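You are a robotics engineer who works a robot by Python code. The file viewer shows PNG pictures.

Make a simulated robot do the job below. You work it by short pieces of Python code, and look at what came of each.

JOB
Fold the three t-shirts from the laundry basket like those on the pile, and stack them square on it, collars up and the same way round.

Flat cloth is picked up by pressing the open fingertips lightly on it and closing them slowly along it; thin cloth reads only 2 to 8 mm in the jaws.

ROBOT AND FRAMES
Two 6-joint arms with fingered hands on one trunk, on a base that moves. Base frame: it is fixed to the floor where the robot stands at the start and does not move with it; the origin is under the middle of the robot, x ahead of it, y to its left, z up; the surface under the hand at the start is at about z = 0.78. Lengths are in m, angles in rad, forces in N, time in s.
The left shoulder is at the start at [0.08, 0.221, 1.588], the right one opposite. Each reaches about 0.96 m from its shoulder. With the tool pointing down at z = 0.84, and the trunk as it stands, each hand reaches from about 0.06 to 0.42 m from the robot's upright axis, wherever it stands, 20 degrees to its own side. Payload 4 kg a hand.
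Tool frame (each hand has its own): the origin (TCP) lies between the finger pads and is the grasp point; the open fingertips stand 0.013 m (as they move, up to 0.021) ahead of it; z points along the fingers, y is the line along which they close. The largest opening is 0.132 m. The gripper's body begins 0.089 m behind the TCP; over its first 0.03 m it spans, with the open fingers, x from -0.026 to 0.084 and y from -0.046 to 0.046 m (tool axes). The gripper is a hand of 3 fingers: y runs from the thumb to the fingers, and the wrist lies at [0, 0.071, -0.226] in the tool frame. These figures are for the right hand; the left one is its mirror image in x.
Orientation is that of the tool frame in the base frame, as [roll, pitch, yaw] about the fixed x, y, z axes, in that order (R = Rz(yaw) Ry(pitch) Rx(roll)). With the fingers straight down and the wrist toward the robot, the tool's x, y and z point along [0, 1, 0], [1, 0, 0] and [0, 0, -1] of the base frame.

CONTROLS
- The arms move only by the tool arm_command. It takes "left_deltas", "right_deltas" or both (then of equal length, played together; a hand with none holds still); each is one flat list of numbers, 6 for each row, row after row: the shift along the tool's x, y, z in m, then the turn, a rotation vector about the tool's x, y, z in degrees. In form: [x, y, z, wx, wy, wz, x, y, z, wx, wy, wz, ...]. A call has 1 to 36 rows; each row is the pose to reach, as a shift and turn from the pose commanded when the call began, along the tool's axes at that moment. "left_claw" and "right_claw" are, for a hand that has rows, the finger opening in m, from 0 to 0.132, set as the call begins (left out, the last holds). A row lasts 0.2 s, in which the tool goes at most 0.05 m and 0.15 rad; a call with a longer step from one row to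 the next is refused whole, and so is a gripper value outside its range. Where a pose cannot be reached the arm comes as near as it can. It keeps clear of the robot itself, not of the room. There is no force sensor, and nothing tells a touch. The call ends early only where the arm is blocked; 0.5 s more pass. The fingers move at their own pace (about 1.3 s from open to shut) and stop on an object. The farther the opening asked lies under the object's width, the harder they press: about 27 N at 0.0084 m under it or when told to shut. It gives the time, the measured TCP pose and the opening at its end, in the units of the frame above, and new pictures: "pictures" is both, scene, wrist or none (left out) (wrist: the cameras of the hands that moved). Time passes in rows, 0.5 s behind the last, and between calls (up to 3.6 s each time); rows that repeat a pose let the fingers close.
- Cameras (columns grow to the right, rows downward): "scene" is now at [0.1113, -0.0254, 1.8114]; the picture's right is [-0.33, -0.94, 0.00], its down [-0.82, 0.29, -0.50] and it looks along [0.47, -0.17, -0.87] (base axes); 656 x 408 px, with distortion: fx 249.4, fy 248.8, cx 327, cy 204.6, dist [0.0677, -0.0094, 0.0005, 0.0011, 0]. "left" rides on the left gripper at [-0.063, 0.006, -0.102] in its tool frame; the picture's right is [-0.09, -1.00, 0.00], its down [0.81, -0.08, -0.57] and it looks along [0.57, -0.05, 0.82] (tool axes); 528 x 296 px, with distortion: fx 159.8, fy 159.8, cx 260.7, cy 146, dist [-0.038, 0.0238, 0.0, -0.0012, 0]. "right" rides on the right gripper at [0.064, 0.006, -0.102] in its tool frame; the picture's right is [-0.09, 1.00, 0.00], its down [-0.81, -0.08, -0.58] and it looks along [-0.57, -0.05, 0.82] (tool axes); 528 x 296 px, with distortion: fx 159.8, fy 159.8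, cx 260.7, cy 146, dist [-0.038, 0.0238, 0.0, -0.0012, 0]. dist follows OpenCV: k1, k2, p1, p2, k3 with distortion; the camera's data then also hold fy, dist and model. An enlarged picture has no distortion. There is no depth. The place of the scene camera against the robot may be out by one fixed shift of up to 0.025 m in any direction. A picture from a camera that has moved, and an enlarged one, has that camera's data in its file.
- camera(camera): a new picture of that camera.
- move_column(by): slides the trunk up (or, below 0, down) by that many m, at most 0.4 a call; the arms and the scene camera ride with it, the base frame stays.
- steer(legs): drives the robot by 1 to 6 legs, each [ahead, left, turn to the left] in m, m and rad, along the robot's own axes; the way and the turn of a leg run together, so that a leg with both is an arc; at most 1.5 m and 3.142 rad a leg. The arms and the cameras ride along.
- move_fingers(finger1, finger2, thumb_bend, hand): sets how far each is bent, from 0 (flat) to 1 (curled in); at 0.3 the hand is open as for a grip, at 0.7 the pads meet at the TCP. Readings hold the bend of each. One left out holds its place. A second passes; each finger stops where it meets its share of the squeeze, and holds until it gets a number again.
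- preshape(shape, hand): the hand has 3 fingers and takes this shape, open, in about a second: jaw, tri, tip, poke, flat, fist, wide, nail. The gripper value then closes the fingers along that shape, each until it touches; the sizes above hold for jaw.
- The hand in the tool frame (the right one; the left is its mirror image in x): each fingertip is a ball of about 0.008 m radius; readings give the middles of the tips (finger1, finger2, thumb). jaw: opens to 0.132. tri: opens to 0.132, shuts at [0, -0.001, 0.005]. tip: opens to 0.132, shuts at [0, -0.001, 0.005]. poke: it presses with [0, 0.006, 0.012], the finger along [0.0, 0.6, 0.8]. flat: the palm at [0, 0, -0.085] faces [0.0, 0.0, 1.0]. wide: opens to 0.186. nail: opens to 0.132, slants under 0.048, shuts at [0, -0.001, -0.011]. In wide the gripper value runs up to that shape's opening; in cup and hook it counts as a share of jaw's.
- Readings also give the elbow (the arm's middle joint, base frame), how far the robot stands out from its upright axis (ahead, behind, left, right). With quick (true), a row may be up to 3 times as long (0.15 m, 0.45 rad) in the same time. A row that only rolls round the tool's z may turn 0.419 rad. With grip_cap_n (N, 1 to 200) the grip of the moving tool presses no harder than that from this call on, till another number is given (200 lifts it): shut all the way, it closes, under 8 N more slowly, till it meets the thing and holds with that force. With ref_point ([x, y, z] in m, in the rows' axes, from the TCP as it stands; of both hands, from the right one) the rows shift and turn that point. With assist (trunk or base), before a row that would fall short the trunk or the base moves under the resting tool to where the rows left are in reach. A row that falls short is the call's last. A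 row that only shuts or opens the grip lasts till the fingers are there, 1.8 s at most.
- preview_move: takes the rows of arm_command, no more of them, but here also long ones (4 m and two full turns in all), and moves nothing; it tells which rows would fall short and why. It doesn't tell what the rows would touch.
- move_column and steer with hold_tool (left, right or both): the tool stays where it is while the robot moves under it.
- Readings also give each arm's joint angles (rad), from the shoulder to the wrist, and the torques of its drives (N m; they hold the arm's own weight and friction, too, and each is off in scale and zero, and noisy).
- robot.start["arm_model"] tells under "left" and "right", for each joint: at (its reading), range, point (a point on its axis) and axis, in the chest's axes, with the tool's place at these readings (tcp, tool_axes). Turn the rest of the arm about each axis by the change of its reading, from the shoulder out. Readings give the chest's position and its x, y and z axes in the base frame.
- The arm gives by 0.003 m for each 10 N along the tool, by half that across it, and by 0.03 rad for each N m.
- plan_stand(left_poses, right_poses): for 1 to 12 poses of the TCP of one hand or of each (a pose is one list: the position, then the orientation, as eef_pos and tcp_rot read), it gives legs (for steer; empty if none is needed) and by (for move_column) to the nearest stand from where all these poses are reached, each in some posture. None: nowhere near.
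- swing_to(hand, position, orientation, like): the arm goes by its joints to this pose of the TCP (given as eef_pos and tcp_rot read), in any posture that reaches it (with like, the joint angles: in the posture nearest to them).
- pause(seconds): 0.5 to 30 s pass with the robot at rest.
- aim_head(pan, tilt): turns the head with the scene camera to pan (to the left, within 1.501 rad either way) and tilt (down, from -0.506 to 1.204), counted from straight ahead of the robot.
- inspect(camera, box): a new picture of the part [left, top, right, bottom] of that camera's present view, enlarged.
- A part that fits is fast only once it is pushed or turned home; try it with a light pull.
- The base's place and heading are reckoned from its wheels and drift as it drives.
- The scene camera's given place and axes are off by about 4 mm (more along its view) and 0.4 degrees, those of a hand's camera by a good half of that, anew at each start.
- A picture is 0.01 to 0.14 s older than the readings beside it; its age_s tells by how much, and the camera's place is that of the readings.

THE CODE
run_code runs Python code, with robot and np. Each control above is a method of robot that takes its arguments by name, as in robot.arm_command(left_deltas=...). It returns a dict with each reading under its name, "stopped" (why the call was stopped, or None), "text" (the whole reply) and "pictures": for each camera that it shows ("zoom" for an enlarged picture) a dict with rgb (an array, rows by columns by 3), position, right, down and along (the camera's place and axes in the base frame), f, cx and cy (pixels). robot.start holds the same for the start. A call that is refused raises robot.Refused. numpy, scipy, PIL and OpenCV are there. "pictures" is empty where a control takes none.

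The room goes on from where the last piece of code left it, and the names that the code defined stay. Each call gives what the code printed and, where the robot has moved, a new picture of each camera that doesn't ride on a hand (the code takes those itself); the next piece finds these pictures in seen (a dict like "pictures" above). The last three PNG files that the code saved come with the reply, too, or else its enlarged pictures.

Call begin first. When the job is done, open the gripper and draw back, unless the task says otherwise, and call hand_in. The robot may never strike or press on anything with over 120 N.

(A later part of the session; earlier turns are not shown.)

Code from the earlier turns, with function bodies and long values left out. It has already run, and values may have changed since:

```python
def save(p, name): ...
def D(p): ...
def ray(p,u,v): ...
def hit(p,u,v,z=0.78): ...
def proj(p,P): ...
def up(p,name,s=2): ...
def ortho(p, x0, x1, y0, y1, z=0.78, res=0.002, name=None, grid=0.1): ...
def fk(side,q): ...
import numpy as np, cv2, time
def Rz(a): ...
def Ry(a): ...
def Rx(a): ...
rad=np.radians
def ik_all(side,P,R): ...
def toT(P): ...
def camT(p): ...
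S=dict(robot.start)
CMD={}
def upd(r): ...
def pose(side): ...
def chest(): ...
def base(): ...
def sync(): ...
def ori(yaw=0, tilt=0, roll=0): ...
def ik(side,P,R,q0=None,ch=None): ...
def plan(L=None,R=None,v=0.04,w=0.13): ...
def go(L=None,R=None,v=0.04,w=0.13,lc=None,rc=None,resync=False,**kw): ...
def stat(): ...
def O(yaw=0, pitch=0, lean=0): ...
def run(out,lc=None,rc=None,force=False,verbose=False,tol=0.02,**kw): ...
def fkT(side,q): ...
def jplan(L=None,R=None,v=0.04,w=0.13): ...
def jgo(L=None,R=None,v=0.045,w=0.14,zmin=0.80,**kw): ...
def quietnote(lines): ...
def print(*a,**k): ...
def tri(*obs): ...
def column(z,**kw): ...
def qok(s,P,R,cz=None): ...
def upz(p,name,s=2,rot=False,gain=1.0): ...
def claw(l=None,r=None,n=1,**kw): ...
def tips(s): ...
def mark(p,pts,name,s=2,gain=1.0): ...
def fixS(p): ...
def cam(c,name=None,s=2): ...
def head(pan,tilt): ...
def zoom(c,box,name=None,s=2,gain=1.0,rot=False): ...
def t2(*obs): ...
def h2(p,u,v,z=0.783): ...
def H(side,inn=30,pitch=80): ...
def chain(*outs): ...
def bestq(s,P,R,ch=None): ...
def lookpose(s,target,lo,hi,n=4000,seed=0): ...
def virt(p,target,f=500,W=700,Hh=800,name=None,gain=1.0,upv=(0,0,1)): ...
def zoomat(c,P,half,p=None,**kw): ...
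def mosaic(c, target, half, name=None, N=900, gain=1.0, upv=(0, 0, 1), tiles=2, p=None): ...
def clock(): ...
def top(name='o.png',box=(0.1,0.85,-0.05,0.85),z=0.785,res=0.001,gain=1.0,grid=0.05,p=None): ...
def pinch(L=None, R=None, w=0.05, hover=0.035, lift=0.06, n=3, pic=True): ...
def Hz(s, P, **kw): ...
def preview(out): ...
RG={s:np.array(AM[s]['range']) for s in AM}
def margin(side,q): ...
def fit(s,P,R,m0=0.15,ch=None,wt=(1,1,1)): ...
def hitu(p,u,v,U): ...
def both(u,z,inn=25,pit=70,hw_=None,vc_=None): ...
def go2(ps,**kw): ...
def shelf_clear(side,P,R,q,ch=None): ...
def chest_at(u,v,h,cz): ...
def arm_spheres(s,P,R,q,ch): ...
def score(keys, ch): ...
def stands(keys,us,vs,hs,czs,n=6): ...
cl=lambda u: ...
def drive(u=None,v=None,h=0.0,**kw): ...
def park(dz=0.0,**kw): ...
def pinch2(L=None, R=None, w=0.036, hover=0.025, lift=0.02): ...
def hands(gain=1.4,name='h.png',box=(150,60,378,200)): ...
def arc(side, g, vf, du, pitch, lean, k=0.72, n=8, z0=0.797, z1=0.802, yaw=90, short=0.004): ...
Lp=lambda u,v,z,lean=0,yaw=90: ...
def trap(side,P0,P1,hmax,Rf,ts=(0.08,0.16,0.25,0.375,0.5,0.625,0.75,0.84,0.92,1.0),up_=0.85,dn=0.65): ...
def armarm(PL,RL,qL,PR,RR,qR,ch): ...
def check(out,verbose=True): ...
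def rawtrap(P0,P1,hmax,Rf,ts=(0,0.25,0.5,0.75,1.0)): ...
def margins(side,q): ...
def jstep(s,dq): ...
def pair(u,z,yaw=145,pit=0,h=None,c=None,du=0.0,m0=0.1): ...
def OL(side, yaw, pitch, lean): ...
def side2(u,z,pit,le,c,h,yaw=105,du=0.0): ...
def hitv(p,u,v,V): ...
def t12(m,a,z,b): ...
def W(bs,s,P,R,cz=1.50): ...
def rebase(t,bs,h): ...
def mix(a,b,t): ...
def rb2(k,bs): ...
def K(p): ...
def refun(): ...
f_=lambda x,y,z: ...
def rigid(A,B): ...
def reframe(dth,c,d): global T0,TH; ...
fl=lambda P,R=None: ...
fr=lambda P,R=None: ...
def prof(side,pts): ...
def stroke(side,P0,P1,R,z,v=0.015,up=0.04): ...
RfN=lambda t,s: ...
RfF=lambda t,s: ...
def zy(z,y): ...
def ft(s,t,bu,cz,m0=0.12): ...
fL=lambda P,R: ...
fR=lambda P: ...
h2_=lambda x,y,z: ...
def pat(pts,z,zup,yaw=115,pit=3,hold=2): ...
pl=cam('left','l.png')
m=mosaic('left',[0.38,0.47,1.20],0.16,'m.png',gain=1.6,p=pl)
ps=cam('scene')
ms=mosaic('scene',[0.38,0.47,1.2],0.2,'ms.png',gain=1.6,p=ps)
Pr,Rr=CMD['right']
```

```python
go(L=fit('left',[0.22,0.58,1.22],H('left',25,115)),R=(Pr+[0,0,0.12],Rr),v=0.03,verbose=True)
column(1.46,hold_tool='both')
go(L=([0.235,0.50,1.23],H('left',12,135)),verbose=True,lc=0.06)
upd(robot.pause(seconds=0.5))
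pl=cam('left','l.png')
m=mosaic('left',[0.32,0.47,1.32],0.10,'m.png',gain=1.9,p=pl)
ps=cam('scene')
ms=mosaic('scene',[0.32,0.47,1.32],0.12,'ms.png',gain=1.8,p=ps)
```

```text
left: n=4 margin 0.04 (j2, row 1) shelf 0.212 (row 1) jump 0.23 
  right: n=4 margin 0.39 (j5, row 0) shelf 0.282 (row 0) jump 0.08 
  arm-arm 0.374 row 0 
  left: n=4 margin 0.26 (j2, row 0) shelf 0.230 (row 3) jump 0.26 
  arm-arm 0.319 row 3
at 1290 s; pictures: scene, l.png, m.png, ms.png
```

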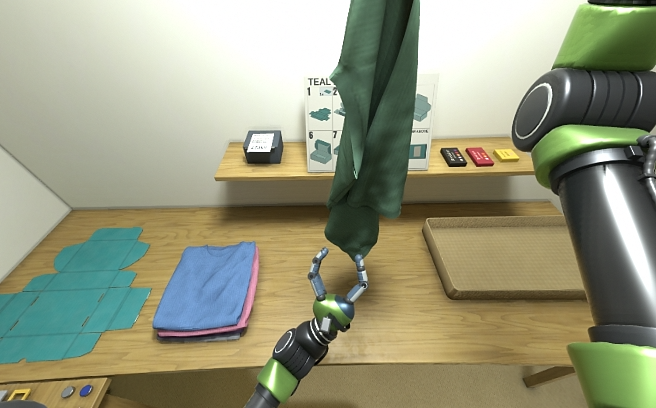

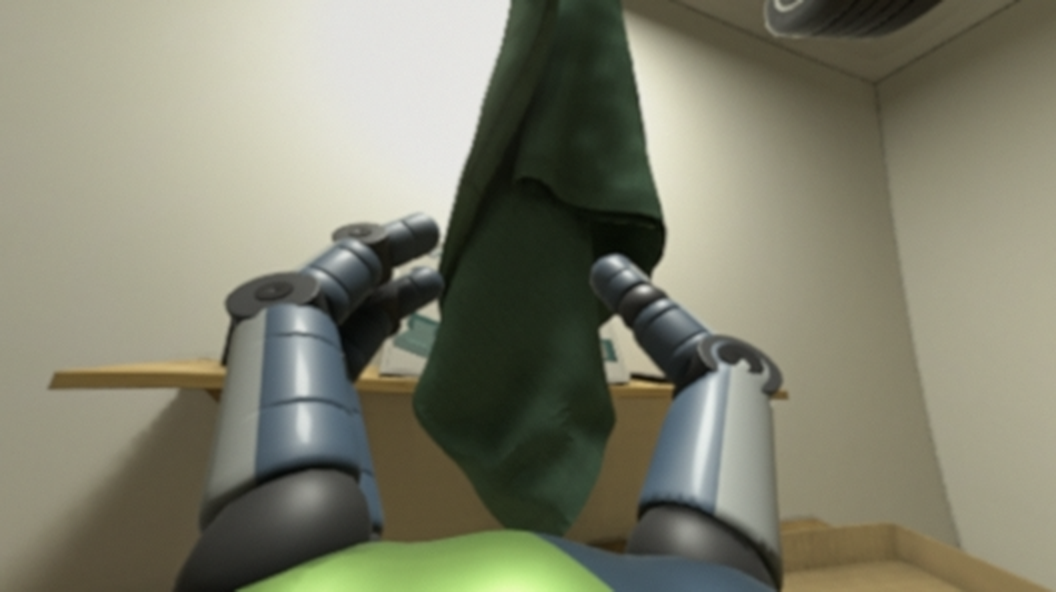

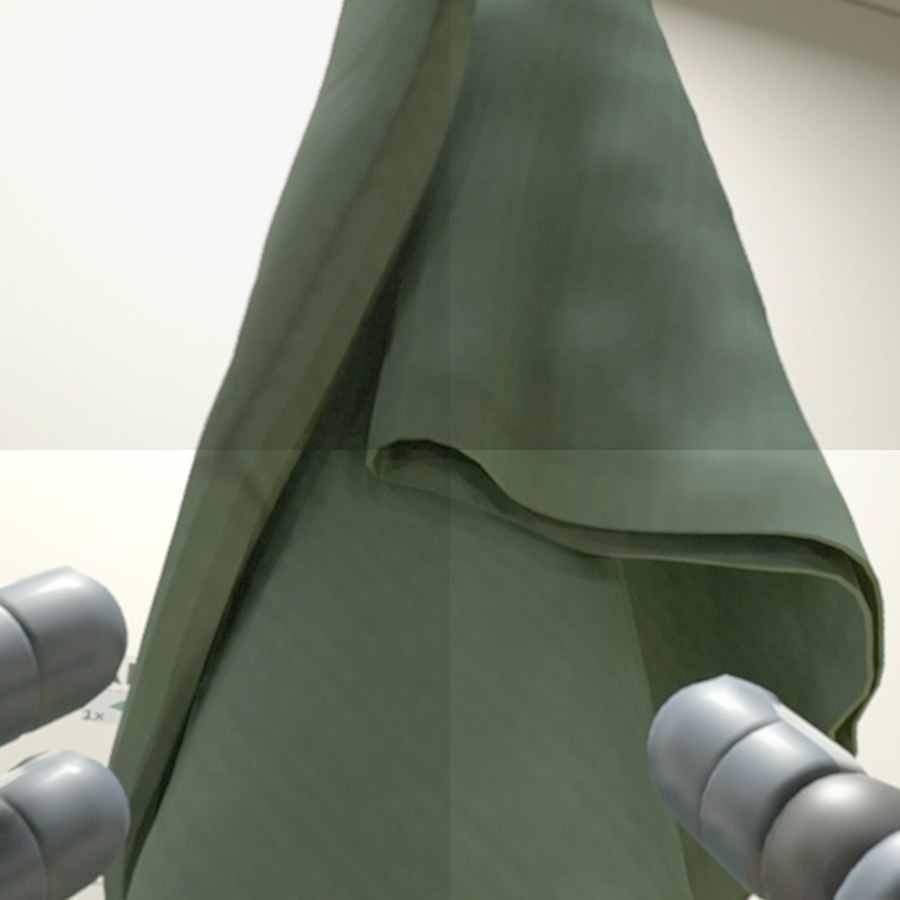

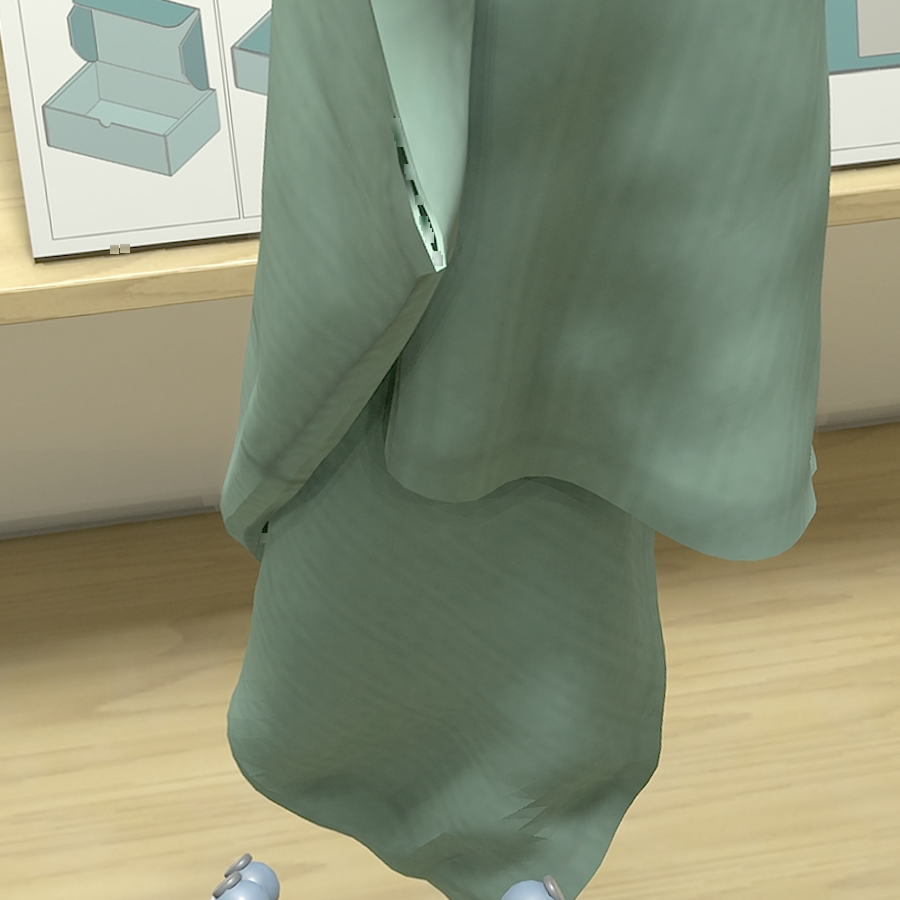

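```python
def epi(pa,a,pb,curve):
    # best match of point a (in pa) on a polyline in pb
    best=None; c=np.array(curve,float)
    for i in range(len(c)-1):
        for t in np.linspace(0,1,30):
            b_=c[i]*(1-t)+c[i+1]*t; X,e=tri((pa,*a),(pb,*b_))
            if best is None or e[0]<best[1]: best=(X,e[0],b_.round(0))
    return best
cv_=[(386,455),(388,472),(415,493),(455,502),(490,494),(525,477),(570,482),(640,520),(690,550),(760,560),(800,545)]
for a in ((368,462),(385,443),(430,440),(470,455),(520,503),(580,526),(650,531),(750,533),(840,540)):
    print(a,epi(m,a,ms,cv_))
print('tube edge',epi(m,(660,720),ms,[(652,540),(655,600),(665,700),(660,760)]), epi(m,(625,570),ms,[(640,300),(652,540),(655,600)]))
print('shoulder',epi(m,(270,510),ms,[(440,275),(380,390),(300,490),(270,520)]),epi(m,(340,380),ms,[(440,275),(380,390),(300,490),(270,520)]))
for hd in (0,-20,20):
  for el in (35,45,55):
    zt=Rz(rad(hd))@[np.cos(rad(el)),0,np.sin(rad(el))]; R_=zy(zt,[0,0,1]); q,mm=bestq('left',[0.30,0.45,1.34],R_)
    print(hd,el,round(float(mm),2),q.round(2))
print(np.round(S['left_joint angles'],2), S['left_tips'] if 'left_tips' in S else [k for k in S if 'left' in k])
```

```text
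(368, 462) (array([0.3245, 0.4871, 1.3165]), 0.0004, array([386., 455.]))
(385, 443) (array([0.3158, 0.4858, 1.3168]), 0.0, array([394., 476.]))
(430, 440) (array([0.3089, 0.4778, 1.3151]), 0.0, array([427., 496.]))
(470, 455) (array([0.3081, 0.4693, 1.3125]), 0.0, array([460., 501.]))
(520, 503) (array([0.3164, 0.4553, 1.3073]), 0.0001, array([506., 486.]))
(580, 526) (array([0.3186, 0.4404, 1.3048]), 0.0001, array([558., 481.]))
(650, 531) (array([0.3108, 0.4276, 1.3019]), 0.0002, array([609., 503.]))
(750, 533) (array([0.2974, 0.4115, 1.2976]), 0.0001, array([678., 543.]))
(840, 540) (array([0.2911, 0.3947, 1.2955]), 0.0, array([743., 558.]))
tube edge (array([0.3301, 0.4135, 1.2664]), 0.005, array([652., 540.])) (array([0.3643, 0.4072, 1.3171]), 0.0002, array([641., 325.]))
shoulder (array([0.331 , 0.5069, 1.305 ]), 0.0002, array([311., 476.])) (array([0.3199, 0.4957, 1.3336]), 0.0001, array([352., 424.]))
0 35 0.36 [-1.    0.03  0.    2.21 -1.13 -1.2   0.8 ]
0 45 0.43 [-0.97 -0.    0.    2.12 -1.31 -1.02  0.98]
0 55 0.44 [-0.91 -0.    0.    2.01 -1.55 -0.88  1.22]
-20 35 0.21 [-0.82 -0.11  0.    2.35 -0.63 -0.88  0.48]
-20 45 0.32 [-0.8  -0.12  0.    2.25 -0.83 -0.63  0.68]
-20 55 0.42 [-0.77 -0.11  0.    2.12 -1.22 -0.43  1.07]
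20 35 0.5 [-1.07  0.21  0.    1.98 -1.42 -1.51  0.94]
20 45 0.49 [-1.04  0.17  0.    1.91 -1.56 -1.37  1.07]
20 55 0.5 [-0.99  0.15  0.    1.83 -1.73 -1.26  1.22]
[-0.6  -0.38  0.    1.98  2.5  -0.7  -1.36] ['left_eef_pos', 'left_tcp_rot', 'left_width', 'left_shape', 'left_bend', 'left_fingertips', 'left_joint angles', 'left_joint torques', 'left_elbow', 'trunk travel left (down, up)', "left joints allow a turn about the tool's z of", 'left hand out of reach, approached as far as the arm can']
at 1290 s; pictures: none, as the robot has not moved
```

```python
q0=np.array(S['left_joint angles'])
for sg in (-1,1):
  for hd in (0,-20,-35,20):
    for el in (35,50,65):
        zt=Rz(rad(hd))@[np.cos(rad(el)),0,np.sin(rad(el))]; R_=zy(zt,[0,0,sg]); q=ik('left',np.array([0.30,0.45,1.34]),R_,q0)
        print(sg,hd,el,np.round(margin('left',q),2),q.round(2))
print(RG['left'].round(2)); print(S['left_fingertips'],S['left_width'])
```

```text
-1 0 35 [-0.07  4.  ] [-0.83  0.04  0.    1.83 -2.93 -1.11 -0.91]
-1 0 50 [-0.28  4.  ] [-0.73  0.13  0.    1.64  3.14 -1.38 -0.74]
-1 0 65 [-0.12  4.  ] [-0.65  0.25  0.    1.43  2.98 -1.68 -0.65]
-1 -20 35 [-0.17  4.  ] [-0.72 -0.03  0.    1.92 -3.03 -1.02 -0.42]
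-1 -20 50 [-0.28  4.  ] [-0.67  0.09  0.    1.69  3.14 -1.37 -0.33]
-1 -20 65 [-0.2  4. ] [-0.63  0.24  0.    1.45  3.07 -1.72 -0.29]
-1 -35 35 [-0.28  4.  ] [-0.61 -0.05  0.    1.94 -3.14 -1.   -0.01]
-1 -35 50 [-0.28  4.  ] [-0.61  0.07  0.    1.7   3.14 -1.37 -0.01]
-1 -35 65 [-0.28  4.  ] [-0.61  0.23  0.    1.45  3.14 -1.73 -0.01]
-1 20 35 [-0.02  4.  ] [-0.89  0.15  0.    1.69 -2.88 -1.22 -1.32]
-1 20 50 [-0.28  4.  ] [-0.78  0.2   0.    1.55  3.14 -1.4  -1.13]
-1 20 65 [-0.05  4.  ] [-0.67  0.27  0.    1.39  2.92 -1.62 -1.01]
1 0 35 [0.36 3.  ] [-1.    0.03  0.    2.21  2.01  1.2  -2.35]
1 0 50 [0.44 2.  ] [-0.94 -0.    0.    2.06  1.72  0.94 -2.05]
1 0 65 [0.46 2.  ] [-0.86  0.02  0.    1.89  1.29  0.8  -1.63]
1 -20 35 [0.21 3.  ] [-0.82 -0.11  0.    2.35  2.51  0.88 -2.66]
1 -20 50 [0.38 3.  ] [-0.78 -0.12  0.    2.19  2.15  0.52 -2.3 ]
1 -20 65 [0.44 2.  ] [-0.73 -0.06  0.    1.98  1.26  0.37 -1.41]
1 -35 35 [-0.27  4.  ] [-0.62 -0.14  0.    2.39  3.13  0.77 -3.13]
1 -35 50 [-0.25  4.  ] [-0.62 -0.15  0.    2.22  3.11  0.32 -3.12]
1 -35 65 [0.43 2.  ] [-0.61 -0.09  0.    2.01  0.07  0.09 -0.08]
1 20 35 [0.5 2. ] [-1.07  0.21  0.    1.98  1.73  1.51 -2.2 ]
1 20 50 [0.49 2.  ] [-1.01  0.16  0.    1.87  1.5   1.31 -2.  ]
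1 20 65 [0.52 2.  ] [-0.92  0.15  0.    1.74  1.22  1.18 -1.75]
[[-1.87  1.87]
 [-1.15  2.16]
 [ 0.    0.  ]
 [ 0.03  2.57]
 [-2.86  2.86]
 [-2.01  2.01]
 [-3.    3.  ]]
[[-0.0121, 0.0387, 0.0051], [0.0118, 0.0375, 0.0053], [0.0004, -0.0384, 0.0039]] 0.0591
at 1290 s; pictures: none, as the robot has not moved
```

```python
Pr,Rr=CMD['right']
for P_ in (Pr,Pr+[0.03,0,0],Pr+[0.03,-0.05,0]):
    print(P_.round(2),prof('right',[(P_,Rz(rad(-a))@Rr) for a in (0,15,30,45,60,70,80)]))
for pit in (100,110):
    print(pit,prof('right',[(Pr,H('right',a,pit)) for a in (62,45,30,15,0,-10,-20)]))
for inn in (20,10,0,-10,-20):
    print(inn,[ (np.round(margin('left',ik('left',np.array(P),H('left',inn,pit),q0)),2).tolist(),ik('left',np.array(P),H('left',inn,pit),q0)[4:].round(1).tolist()) for P,pit in (([0.34,0.50,1.33],125),([0.34,0.50,1.33],140),([0.26,0.48,1.26],135))])
```

```text
[0.36 0.43 1.88] ['0.40j5/0.2,1.5', '0.45j5/0.2,1.7', '0.40j5/0.1,1.8', '0.24j5/-0.0,1.9', '0.06j5/-0.2,1.8', '0.01j5/-0.4,1.6', '0.05j5/-0.5,1.5']
[0.39 0.43 1.88] ['0.36j5/0.2,1.4', '0.44j5/0.2,1.6', '0.41j5/0.1,1.7', '0.28j5/-0.0,1.8', '0.13j5/-0.2,1.8', '0.09j5/-0.3,1.6', '0.12j5/-0.5,1.5']
[0.39 0.38 1.88] ['0.32j5/0.3,1.4', '0.43j5/0.3,1.5', '0.43j5/0.3,1.7', '0.33j5/0.2,1.8', '0.16j5/-0.0,1.8', '0.08j5/-0.2,1.7', '0.07j5/-0.3,1.6']
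100 ['0.53j5/0.2,1.4', '0.58j5/0.2,1.6', '0.51j5/0.1,1.7', '0.33j5/-0.0,1.8', '0.16j5/-0.2,1.7', '0.13j5/-0.4,1.5', '0.18j5/-0.5,1.4']
110 ['0.66j5/0.2,1.3', '0.70j1/0.2,1.5', '0.64j3/0.1,1.6', '0.47j5/-0.0,1.6', '0.31j5/-0.2,1.5', '0.28j5/-0.4,1.4', '0.32j5/-0.5,1.3']
20 [([0.41, 2.0], [1.8, -0.7, -0.2]), ([0.47, 2.0], [2.1, -0.9, -0.8]), ([0.35, 2.0], [2.3, -0.8, -1.0])]
10 [([0.4, 2.0], [1.7, -0.5, -0.3]), ([0.45, 2.0], [2.2, -0.7, -1.0]), ([0.38, 2.0], [2.5, -0.6, -1.3])]
0 [([0.41, 2.0], [1.6, -0.2, -0.4]), ([0.44, 2.0], [2.3, -0.5, -1.2]), ([-0.0, 4.0], [2.9, -0.4, -1.8])]
-10 [([0.42, 2.0], [1.6, 0.0, -0.5]), ([0.13, 4.0], [2.7, -0.3, -1.7]), ([0.42, 2.0], [0.3, 0.4, 0.7])]
-20 [([0.44, 2.0], [1.5, 0.3, -0.5]), ([0.46, 2.0], [0.2, 0.3, 0.6]), ([0.42, 2.0], [0.6, 0.5, 0.2])]
at 1290 s; pictures: none, as the robot has not moved
```

```python
go(L=([0.225,0.515,1.22],H('left',16,133)),R=(Pr+[0.01,0,0],H('right',-8,105)),w=0.075,verbose=True)
upd(robot.pause(seconds=2.0))
pl=cam('left','l.png')
m=mosaic('left',[0.35,0.48,1.32],0.10,'m.png',gain=1.9,p=pl)
ps=cam('scene')
ms=mosaic('scene',[0.35,0.48,1.32],0.12,'ms.png',gain=1.8,p=ps)
```

```text
left: n=17 margin 0.36 (j2, row 16) shelf 0.228 (row 7) jump 0.01 
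  right: n=17 margin 0.22 (j5, row 15) shelf 0.286 (row 10) jump 0.13 
  arm-arm 0.199 row 16
at 1297 s; pictures: scene, l.png, m.png, ms.png
```

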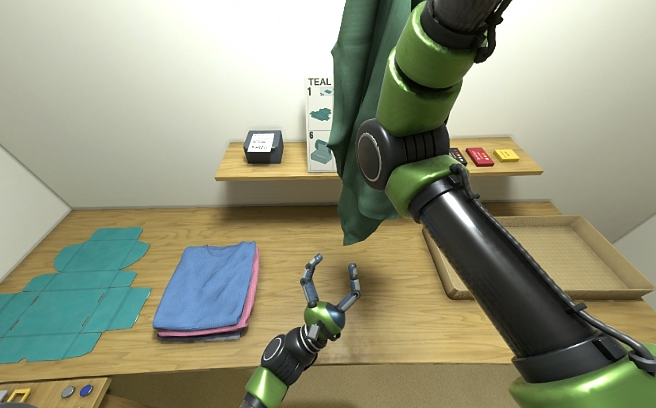

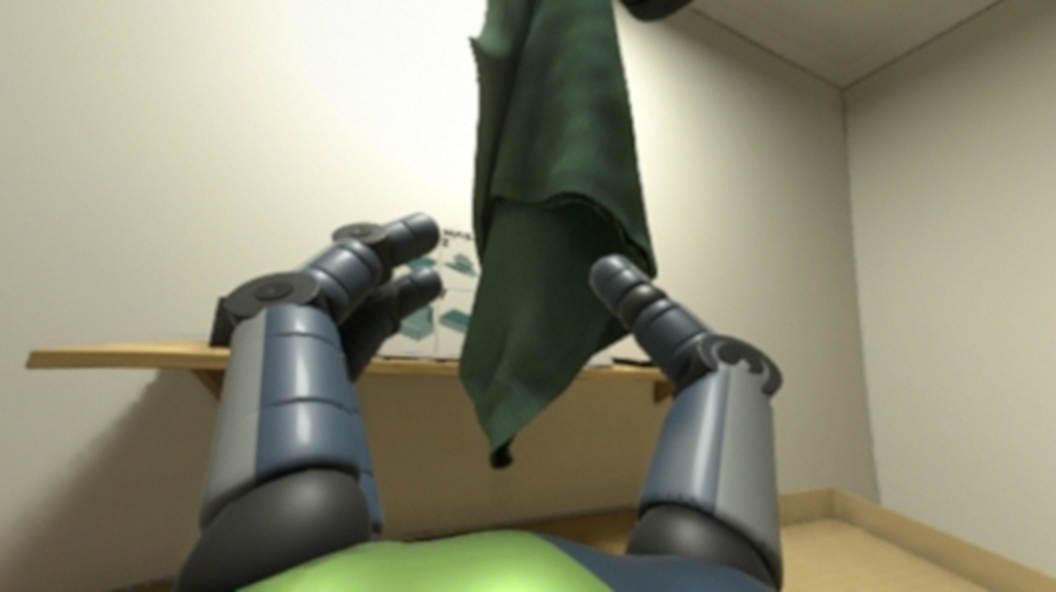

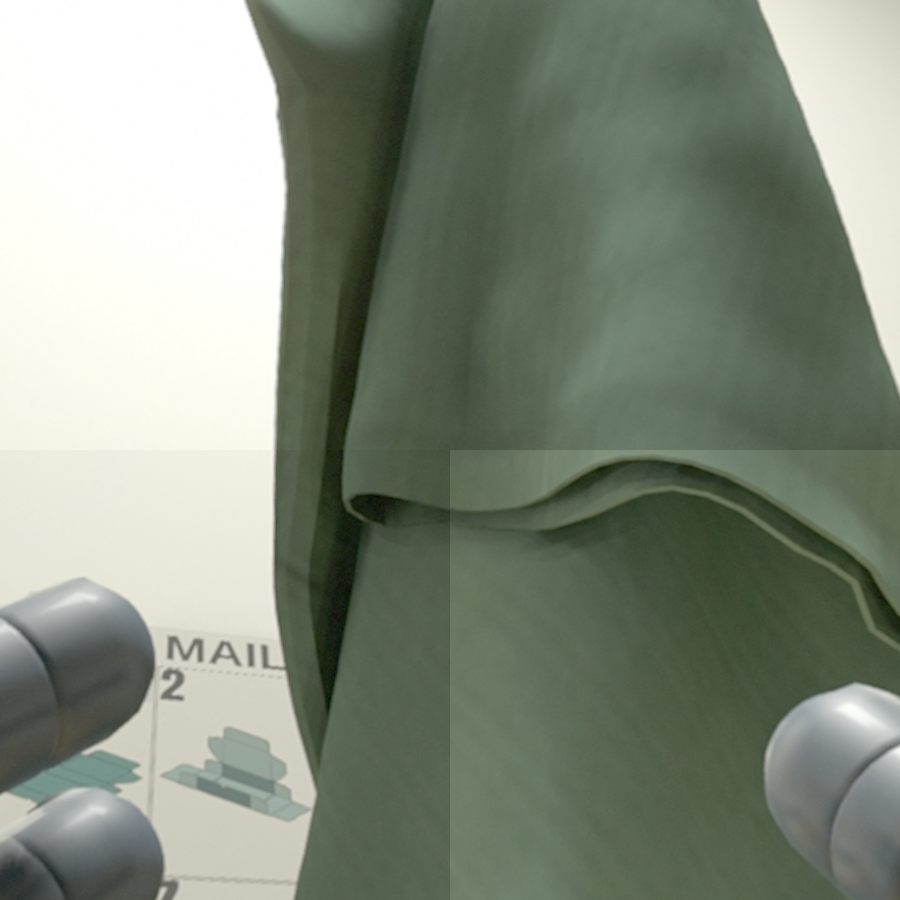

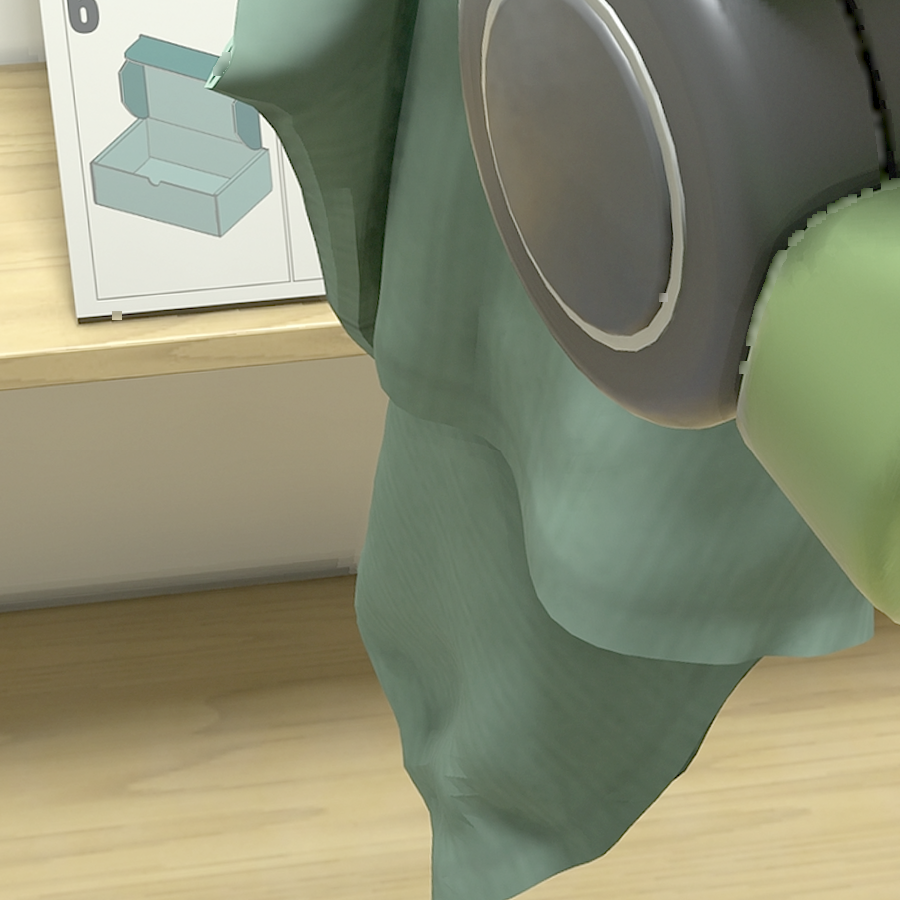

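```python
m_old=m
upd(robot.pause(seconds=1.5))
pl=cam('left')
m=mosaic('left',[0.35,0.48,1.32],0.10,'m.png',gain=1.9,p=pl)
ps=cam('scene')
ms=mosaic('scene',[0.35,0.48,1.32],0.12,'ms.png',gain=1.8,p=ps)
```

```text
at 1298 s; pictures: scene, m.png, ms.png
```

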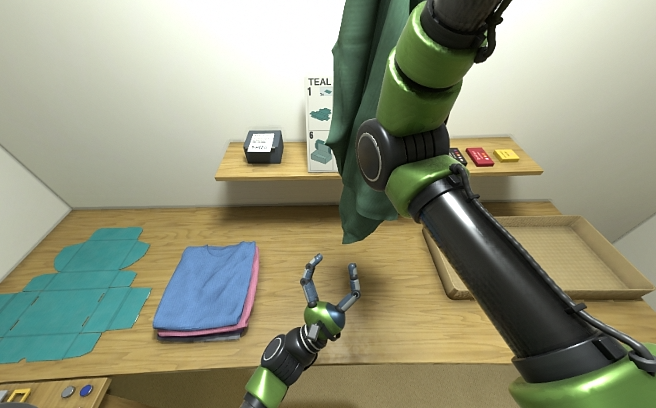

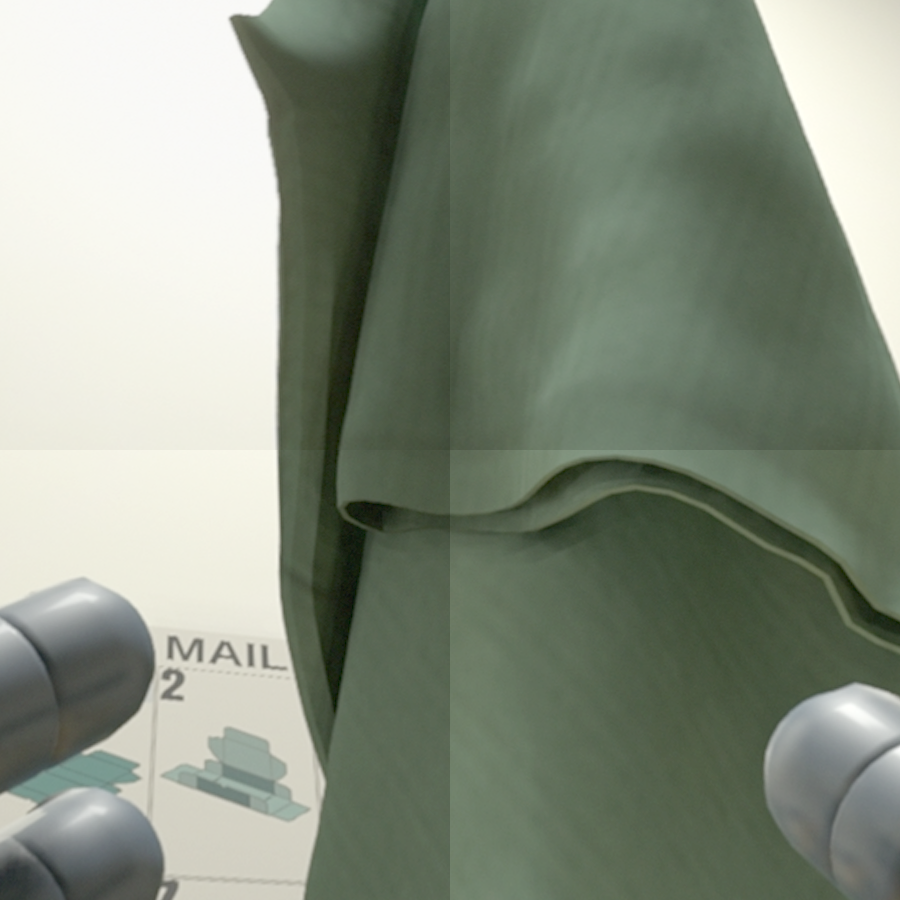

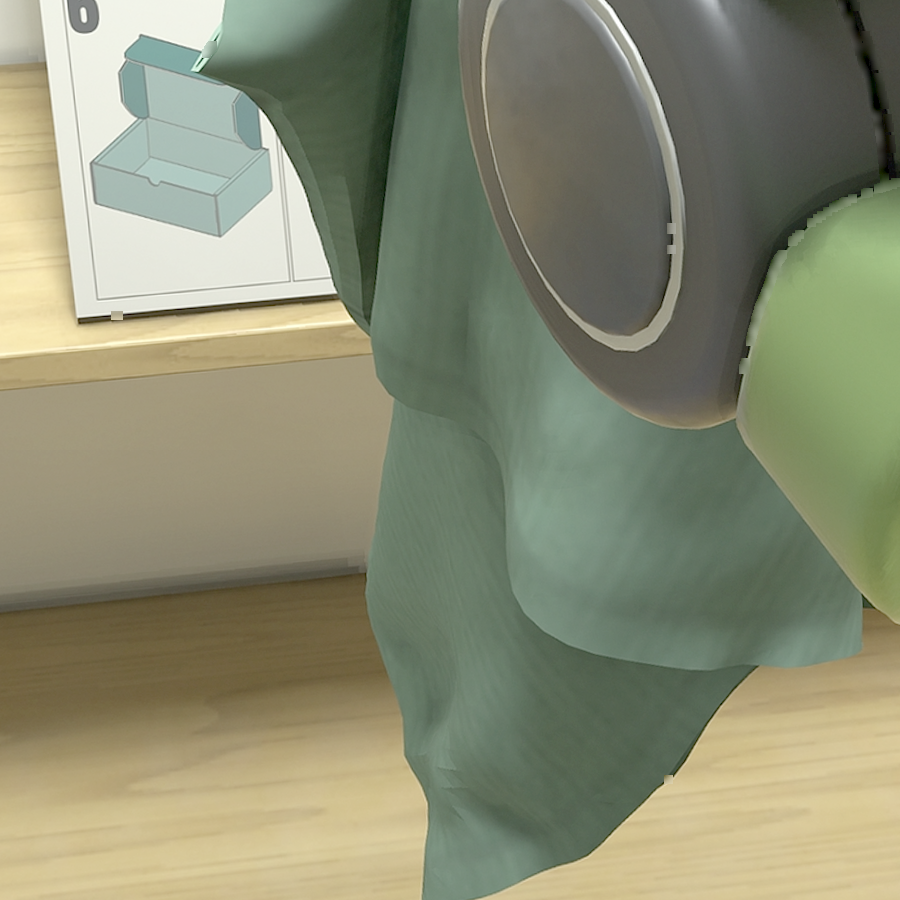

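```python
cv_=[(372,360),(380,385),(400,400),(450,420),(490,445),(505,490),(510,570),(530,620),(600,655),(700,669),(790,666),(860,650)]
for a in ((340,507),(365,500),(420,510),(480,514),(525,500),(560,470),(620,457),(700,475),(800,530)):
    print(a,epi(m,a,ms,cv_))
print('tube left edge',epi(m,(340,700),ms,[(392,400),(380,480),(368,570)]))
print('shoulder',epi(m,(300,580),ms,[(280,140),(310,220),(340,295),(368,330)]),epi(m,(300,350),ms,[(280,140),(310,220),(340,295),(368,330)]))
print('neck tip',tri((m,232,17),(ms,195,70)))
print(tips('left').round(3), m['position'])
```

```text
(340, 507) (array([0.3877, 0.4966, 1.32  ]), 0.0, array([373., 364.]))
(365, 500) (array([0.3771, 0.4927, 1.3178]), 0.0, array([392., 394.]))
(420, 510) (array([0.371 , 0.481 , 1.3142]), 0.0001, array([436., 414.]))
(480, 514) (array([0.3622, 0.4692, 1.311 ]), 0.0001, array([483., 441.]))
(525, 500) (array([0.3411, 0.466 , 1.3058]), 0.0, array([506., 507.]))
(560, 470) (array([0.3178, 0.4673, 1.3021]), 0.0001, array([513., 579.]))
(620, 457) (array([0.3028, 0.4614, 1.2987]), 0.0001, array([544., 627.]))
(700, 475) (array([0.2963, 0.4486, 1.2938]), 0.0, array([598., 654.]))
(800, 530) (array([0.2971, 0.4289, 1.2857]), 0.0002, array([669., 665.]))
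tube left edge (array([0.4169, 0.4887, 1.2804]), 0.0003, array([392., 400.]))
shoulder (array([0.4211, 0.4996, 1.3128]), 0.0, array([353., 311.])) (array([0.3858, 0.5091, 1.3614]), 0.0, array([323., 254.]))
neck tip (array([0.3562, 0.5373, 1.4391]), [0.0006, 0.0006])
[[0.229 0.556 1.23 ]
 [0.245 0.55  1.213]
 [0.216 0.48  1.22 ]] [0.11156485 0.55315181 1.1952    ]
at 1298 s; pictures: none, as the robot has not moved
```

```python
Rg=H('left',7,137); w_=0.04
def tcp_th(T,R_,w): return np.array(T,float)+R_[:,1]*(w/2+0.009)-R_[:,2]*0.004
pts=[(tcp_th(T,Rg,w_),Rg) for T in ([0.300,0.447,1.258],[0.335,0.449,1.312],[0.358,0.456,1.328])]
print(prof('left',pts))
go(L=pts,v=[0.03,0.02,0.012],lc=w_,verbose=True)
print(tips('left').round(3))
pl=cam('left')
z=zoom('left',(190,40,340,170),'a.png',gain=2.0)
ps=cam('scene')
ms=mosaic('scene',[0.35,0.48,1.32],0.09,'ms.png',gain=1.8,p=ps,tiles=1)
```

```text
['0.37j4/-0.6,-1.4', '0.43j2/-0.5,-1.1', '0.48j2/-0.5,-1.0']
  left: n=11 margin 0.36 (j2, row 0) shelf 0.232 (row 0) jump 0.07 
  arm-arm 0.110 row 10 
[[0.358 0.515 1.338]
 [0.375 0.512 1.321]
 [0.358 0.458 1.329]]
at 1302 s; pictures: scene, a.png, ms.png
```

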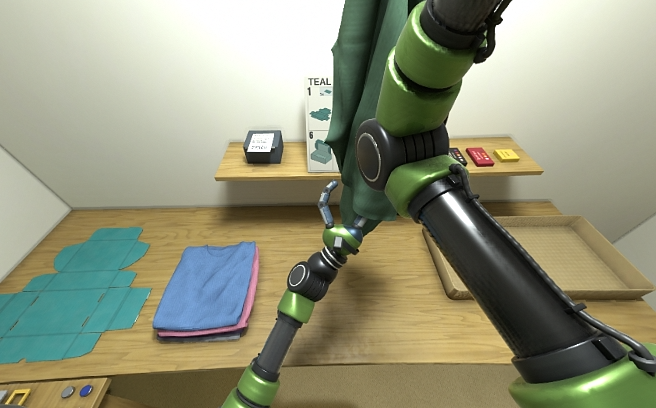

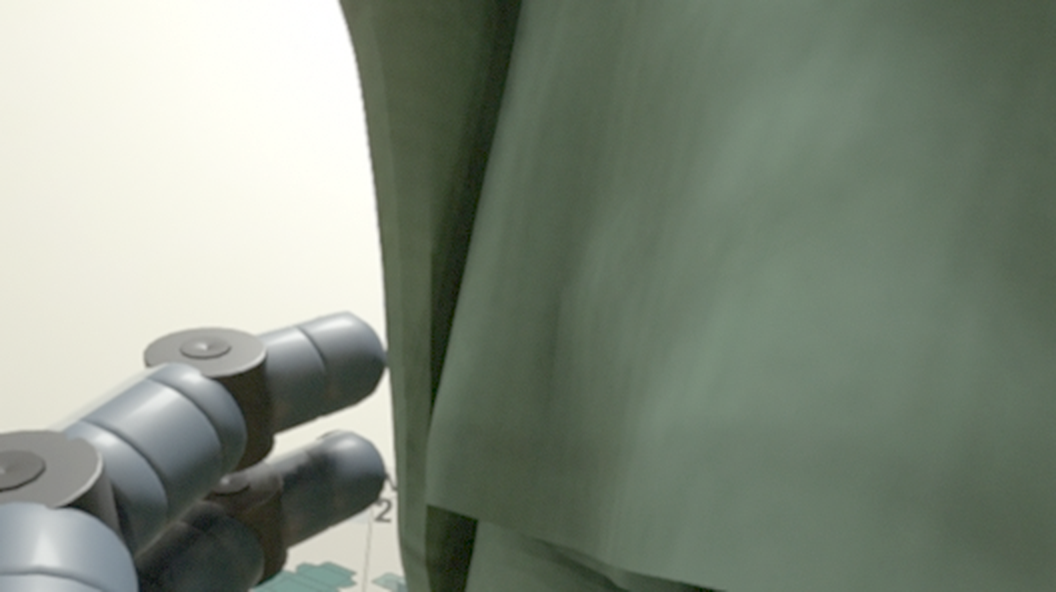

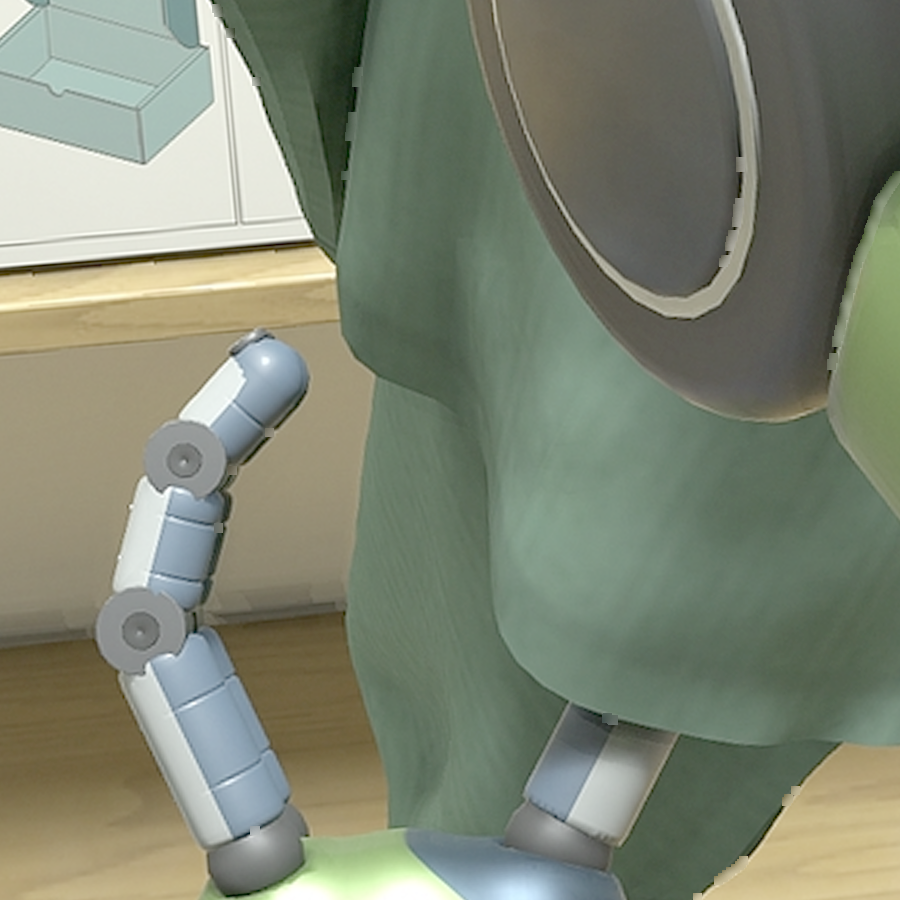

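```python
go(L=(tcp_th([0.369,0.484,1.337],Rg,w_),Rg),v=0.008)
pl=cam('left')
z=zoom('left',(190,60,340,190),'a.png',gain=2.0)
ps=cam('scene')
ms=mosaic('scene',[0.36,0.49,1.32],0.07,None,gain=1.8,p=ps,tiles=1)
mark(ms,tips('left'),'ms.png',s=1,gain=1.8)
mark(z,tips('left'),'a.png',s=2,gain=2)
```

```text
at 1306 s; pictures: scene, ms.png, a.png
```

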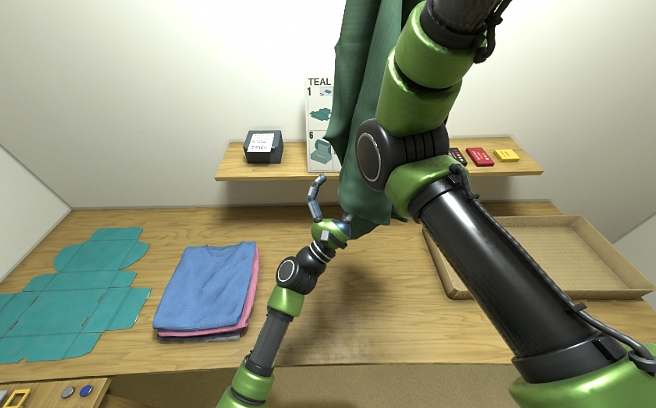

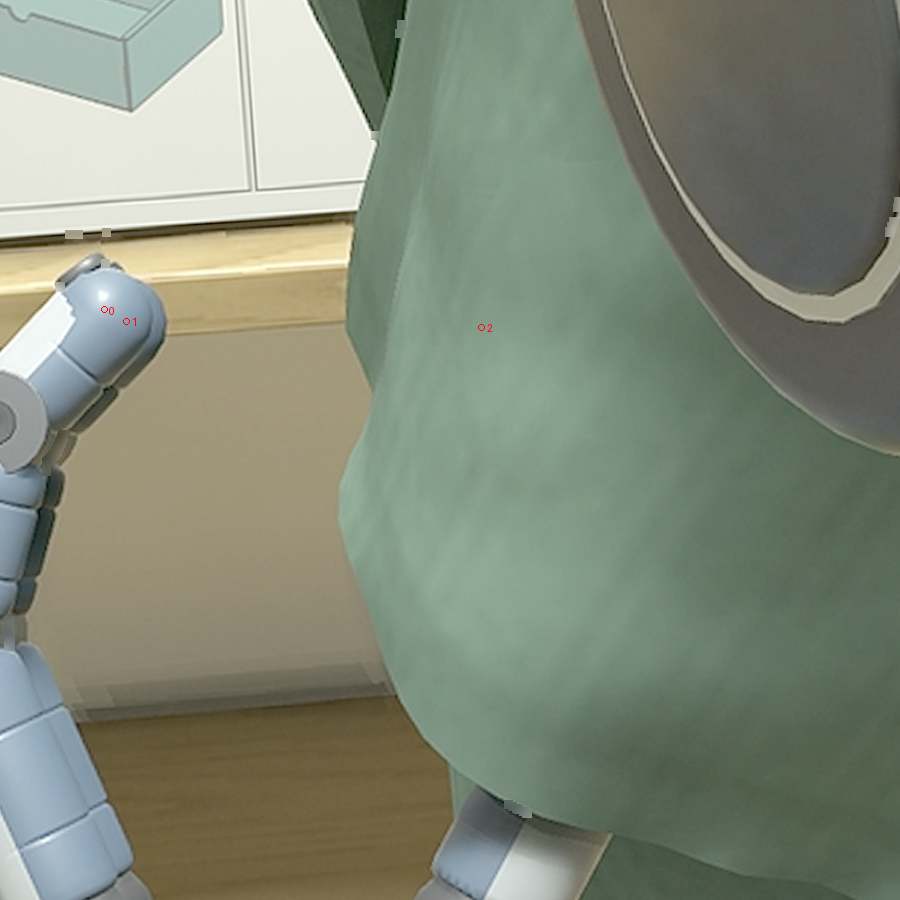

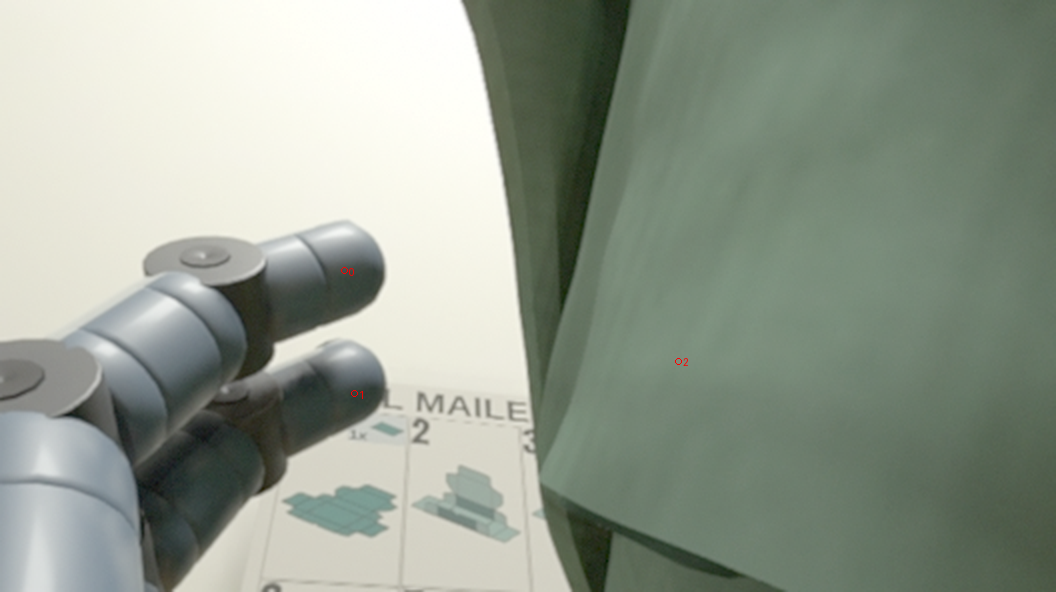

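```python
print(t12(ms,(348,328),z,(543,485)), tips('left').round(3))
T=np.array([0.376,0.490,1.337])
go(L=(tcp_th(T,Rg,w_),Rg),v=0.006)
run({'left':[(tcp_th(T+[0,0.004*(1-f_),0],Rg,w_*f_),Rg) for f_ in (0.85,0.65,0.45,0.3,0.2,0.2,0.2)]},lc=0.0)
print(S['left_width'],S['left_bend'])
go(L=(CMD['left'][0]+[-0.05,0.06,0.02],H('left',15,130)),v=0.02)
print(S['left_width'],S['left_bend'])
z=zoom('left',(190,60,340,190),'a.png',gain=2.0)
ps=cam('scene')
ms=mosaic('scene',CMD['left'][0],0.09,'ms.png',gain=1.8,p=ps,tiles=1)
```

```text
(array([0.3952, 0.502 , 1.3159]), [0.0011, 0.0011]) [[0.369 0.542 1.345]
 [0.386 0.539 1.329]
 [0.369 0.484 1.337]]
0.0001 [0.68, 0.69, 0.7]
0.0001 [0.7, 0.71, 0.7]
at 1312 s; pictures: scene, a.png, ms.png
```

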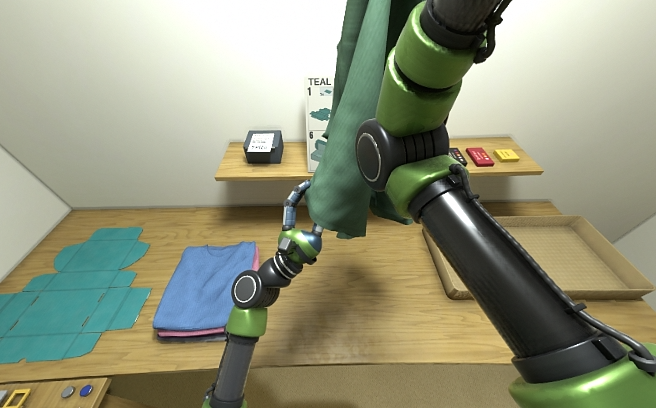

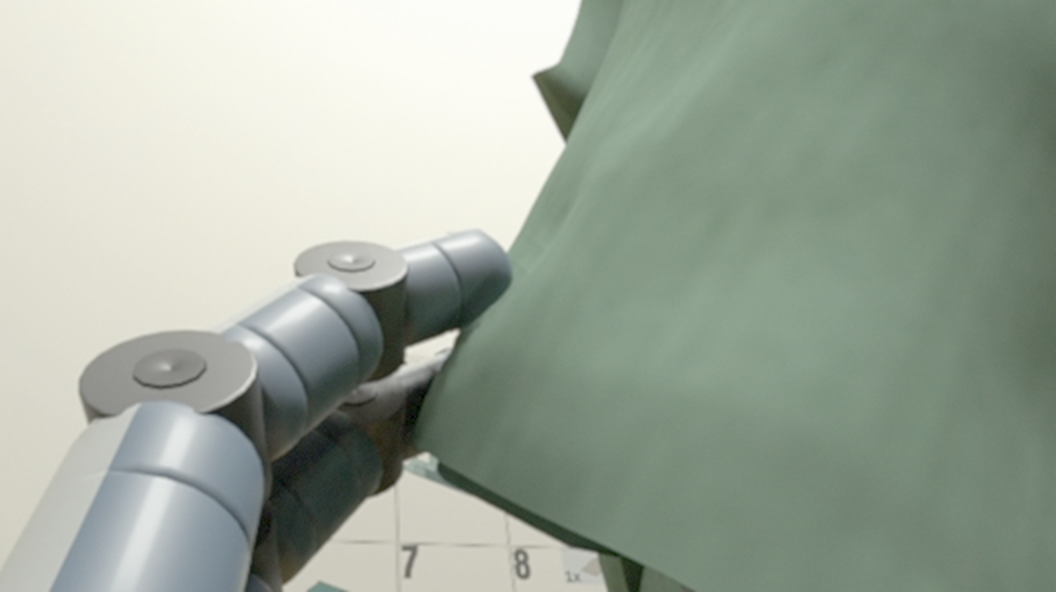

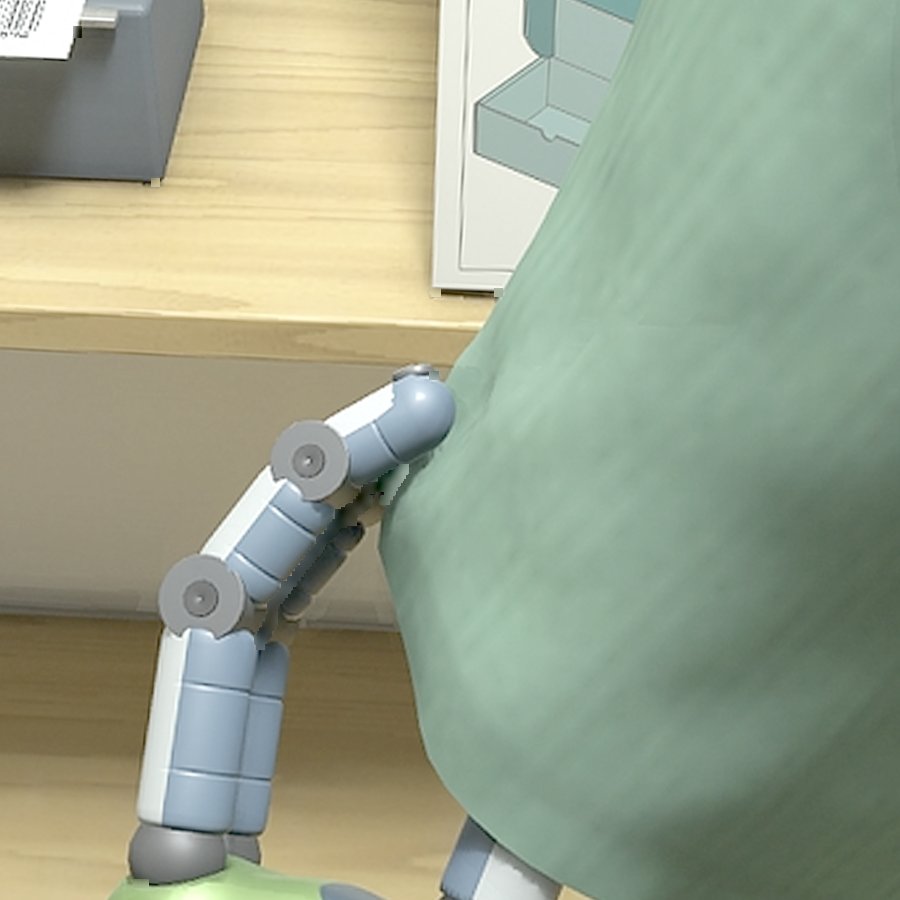

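```python
Lp_=[fit('left',[0.32,0.66,1.43],H('left',22,115)),fit('left',[0.33,0.74,1.55],H('left',32,95)),fit('left',[0.34,0.76,1.66],H('left',40,80))]
Rp_=[fit('right',[0.37,0.38,1.83],H('right',15,100)),fit('right',[0.36,0.30,1.76],H('right',32,92)),fit('right',[0.35,0.24,1.64],H('right',40,80))]
print([round(float(np.linalg.norm(a[0]-b_[0])),3) for a,b_ in zip(Lp_,Rp_)])
go(L=Lp_,R=Rp_,v=0.04,verbose=True)
print(S['left_bend'],S['right_bend'])
head(0,0.6)
ps=cam('scene','s.png')
hands()
```

```text
[0.491, 0.488, 0.52]
  left: n=12 margin 0.10 (j3, row 5) shelf 0.185 (row 6) jump 0.29 
  right: n=12 margin 0.22 (j5, row 0) shelf 0.283 (row 2) jump 0.23 
  arm-arm 0.143 row 0 
[0.7, 0.71, 0.7] [0.71, 0.71, 0.7]
at 1318 s; pictures: scene, s.png, h.png
```

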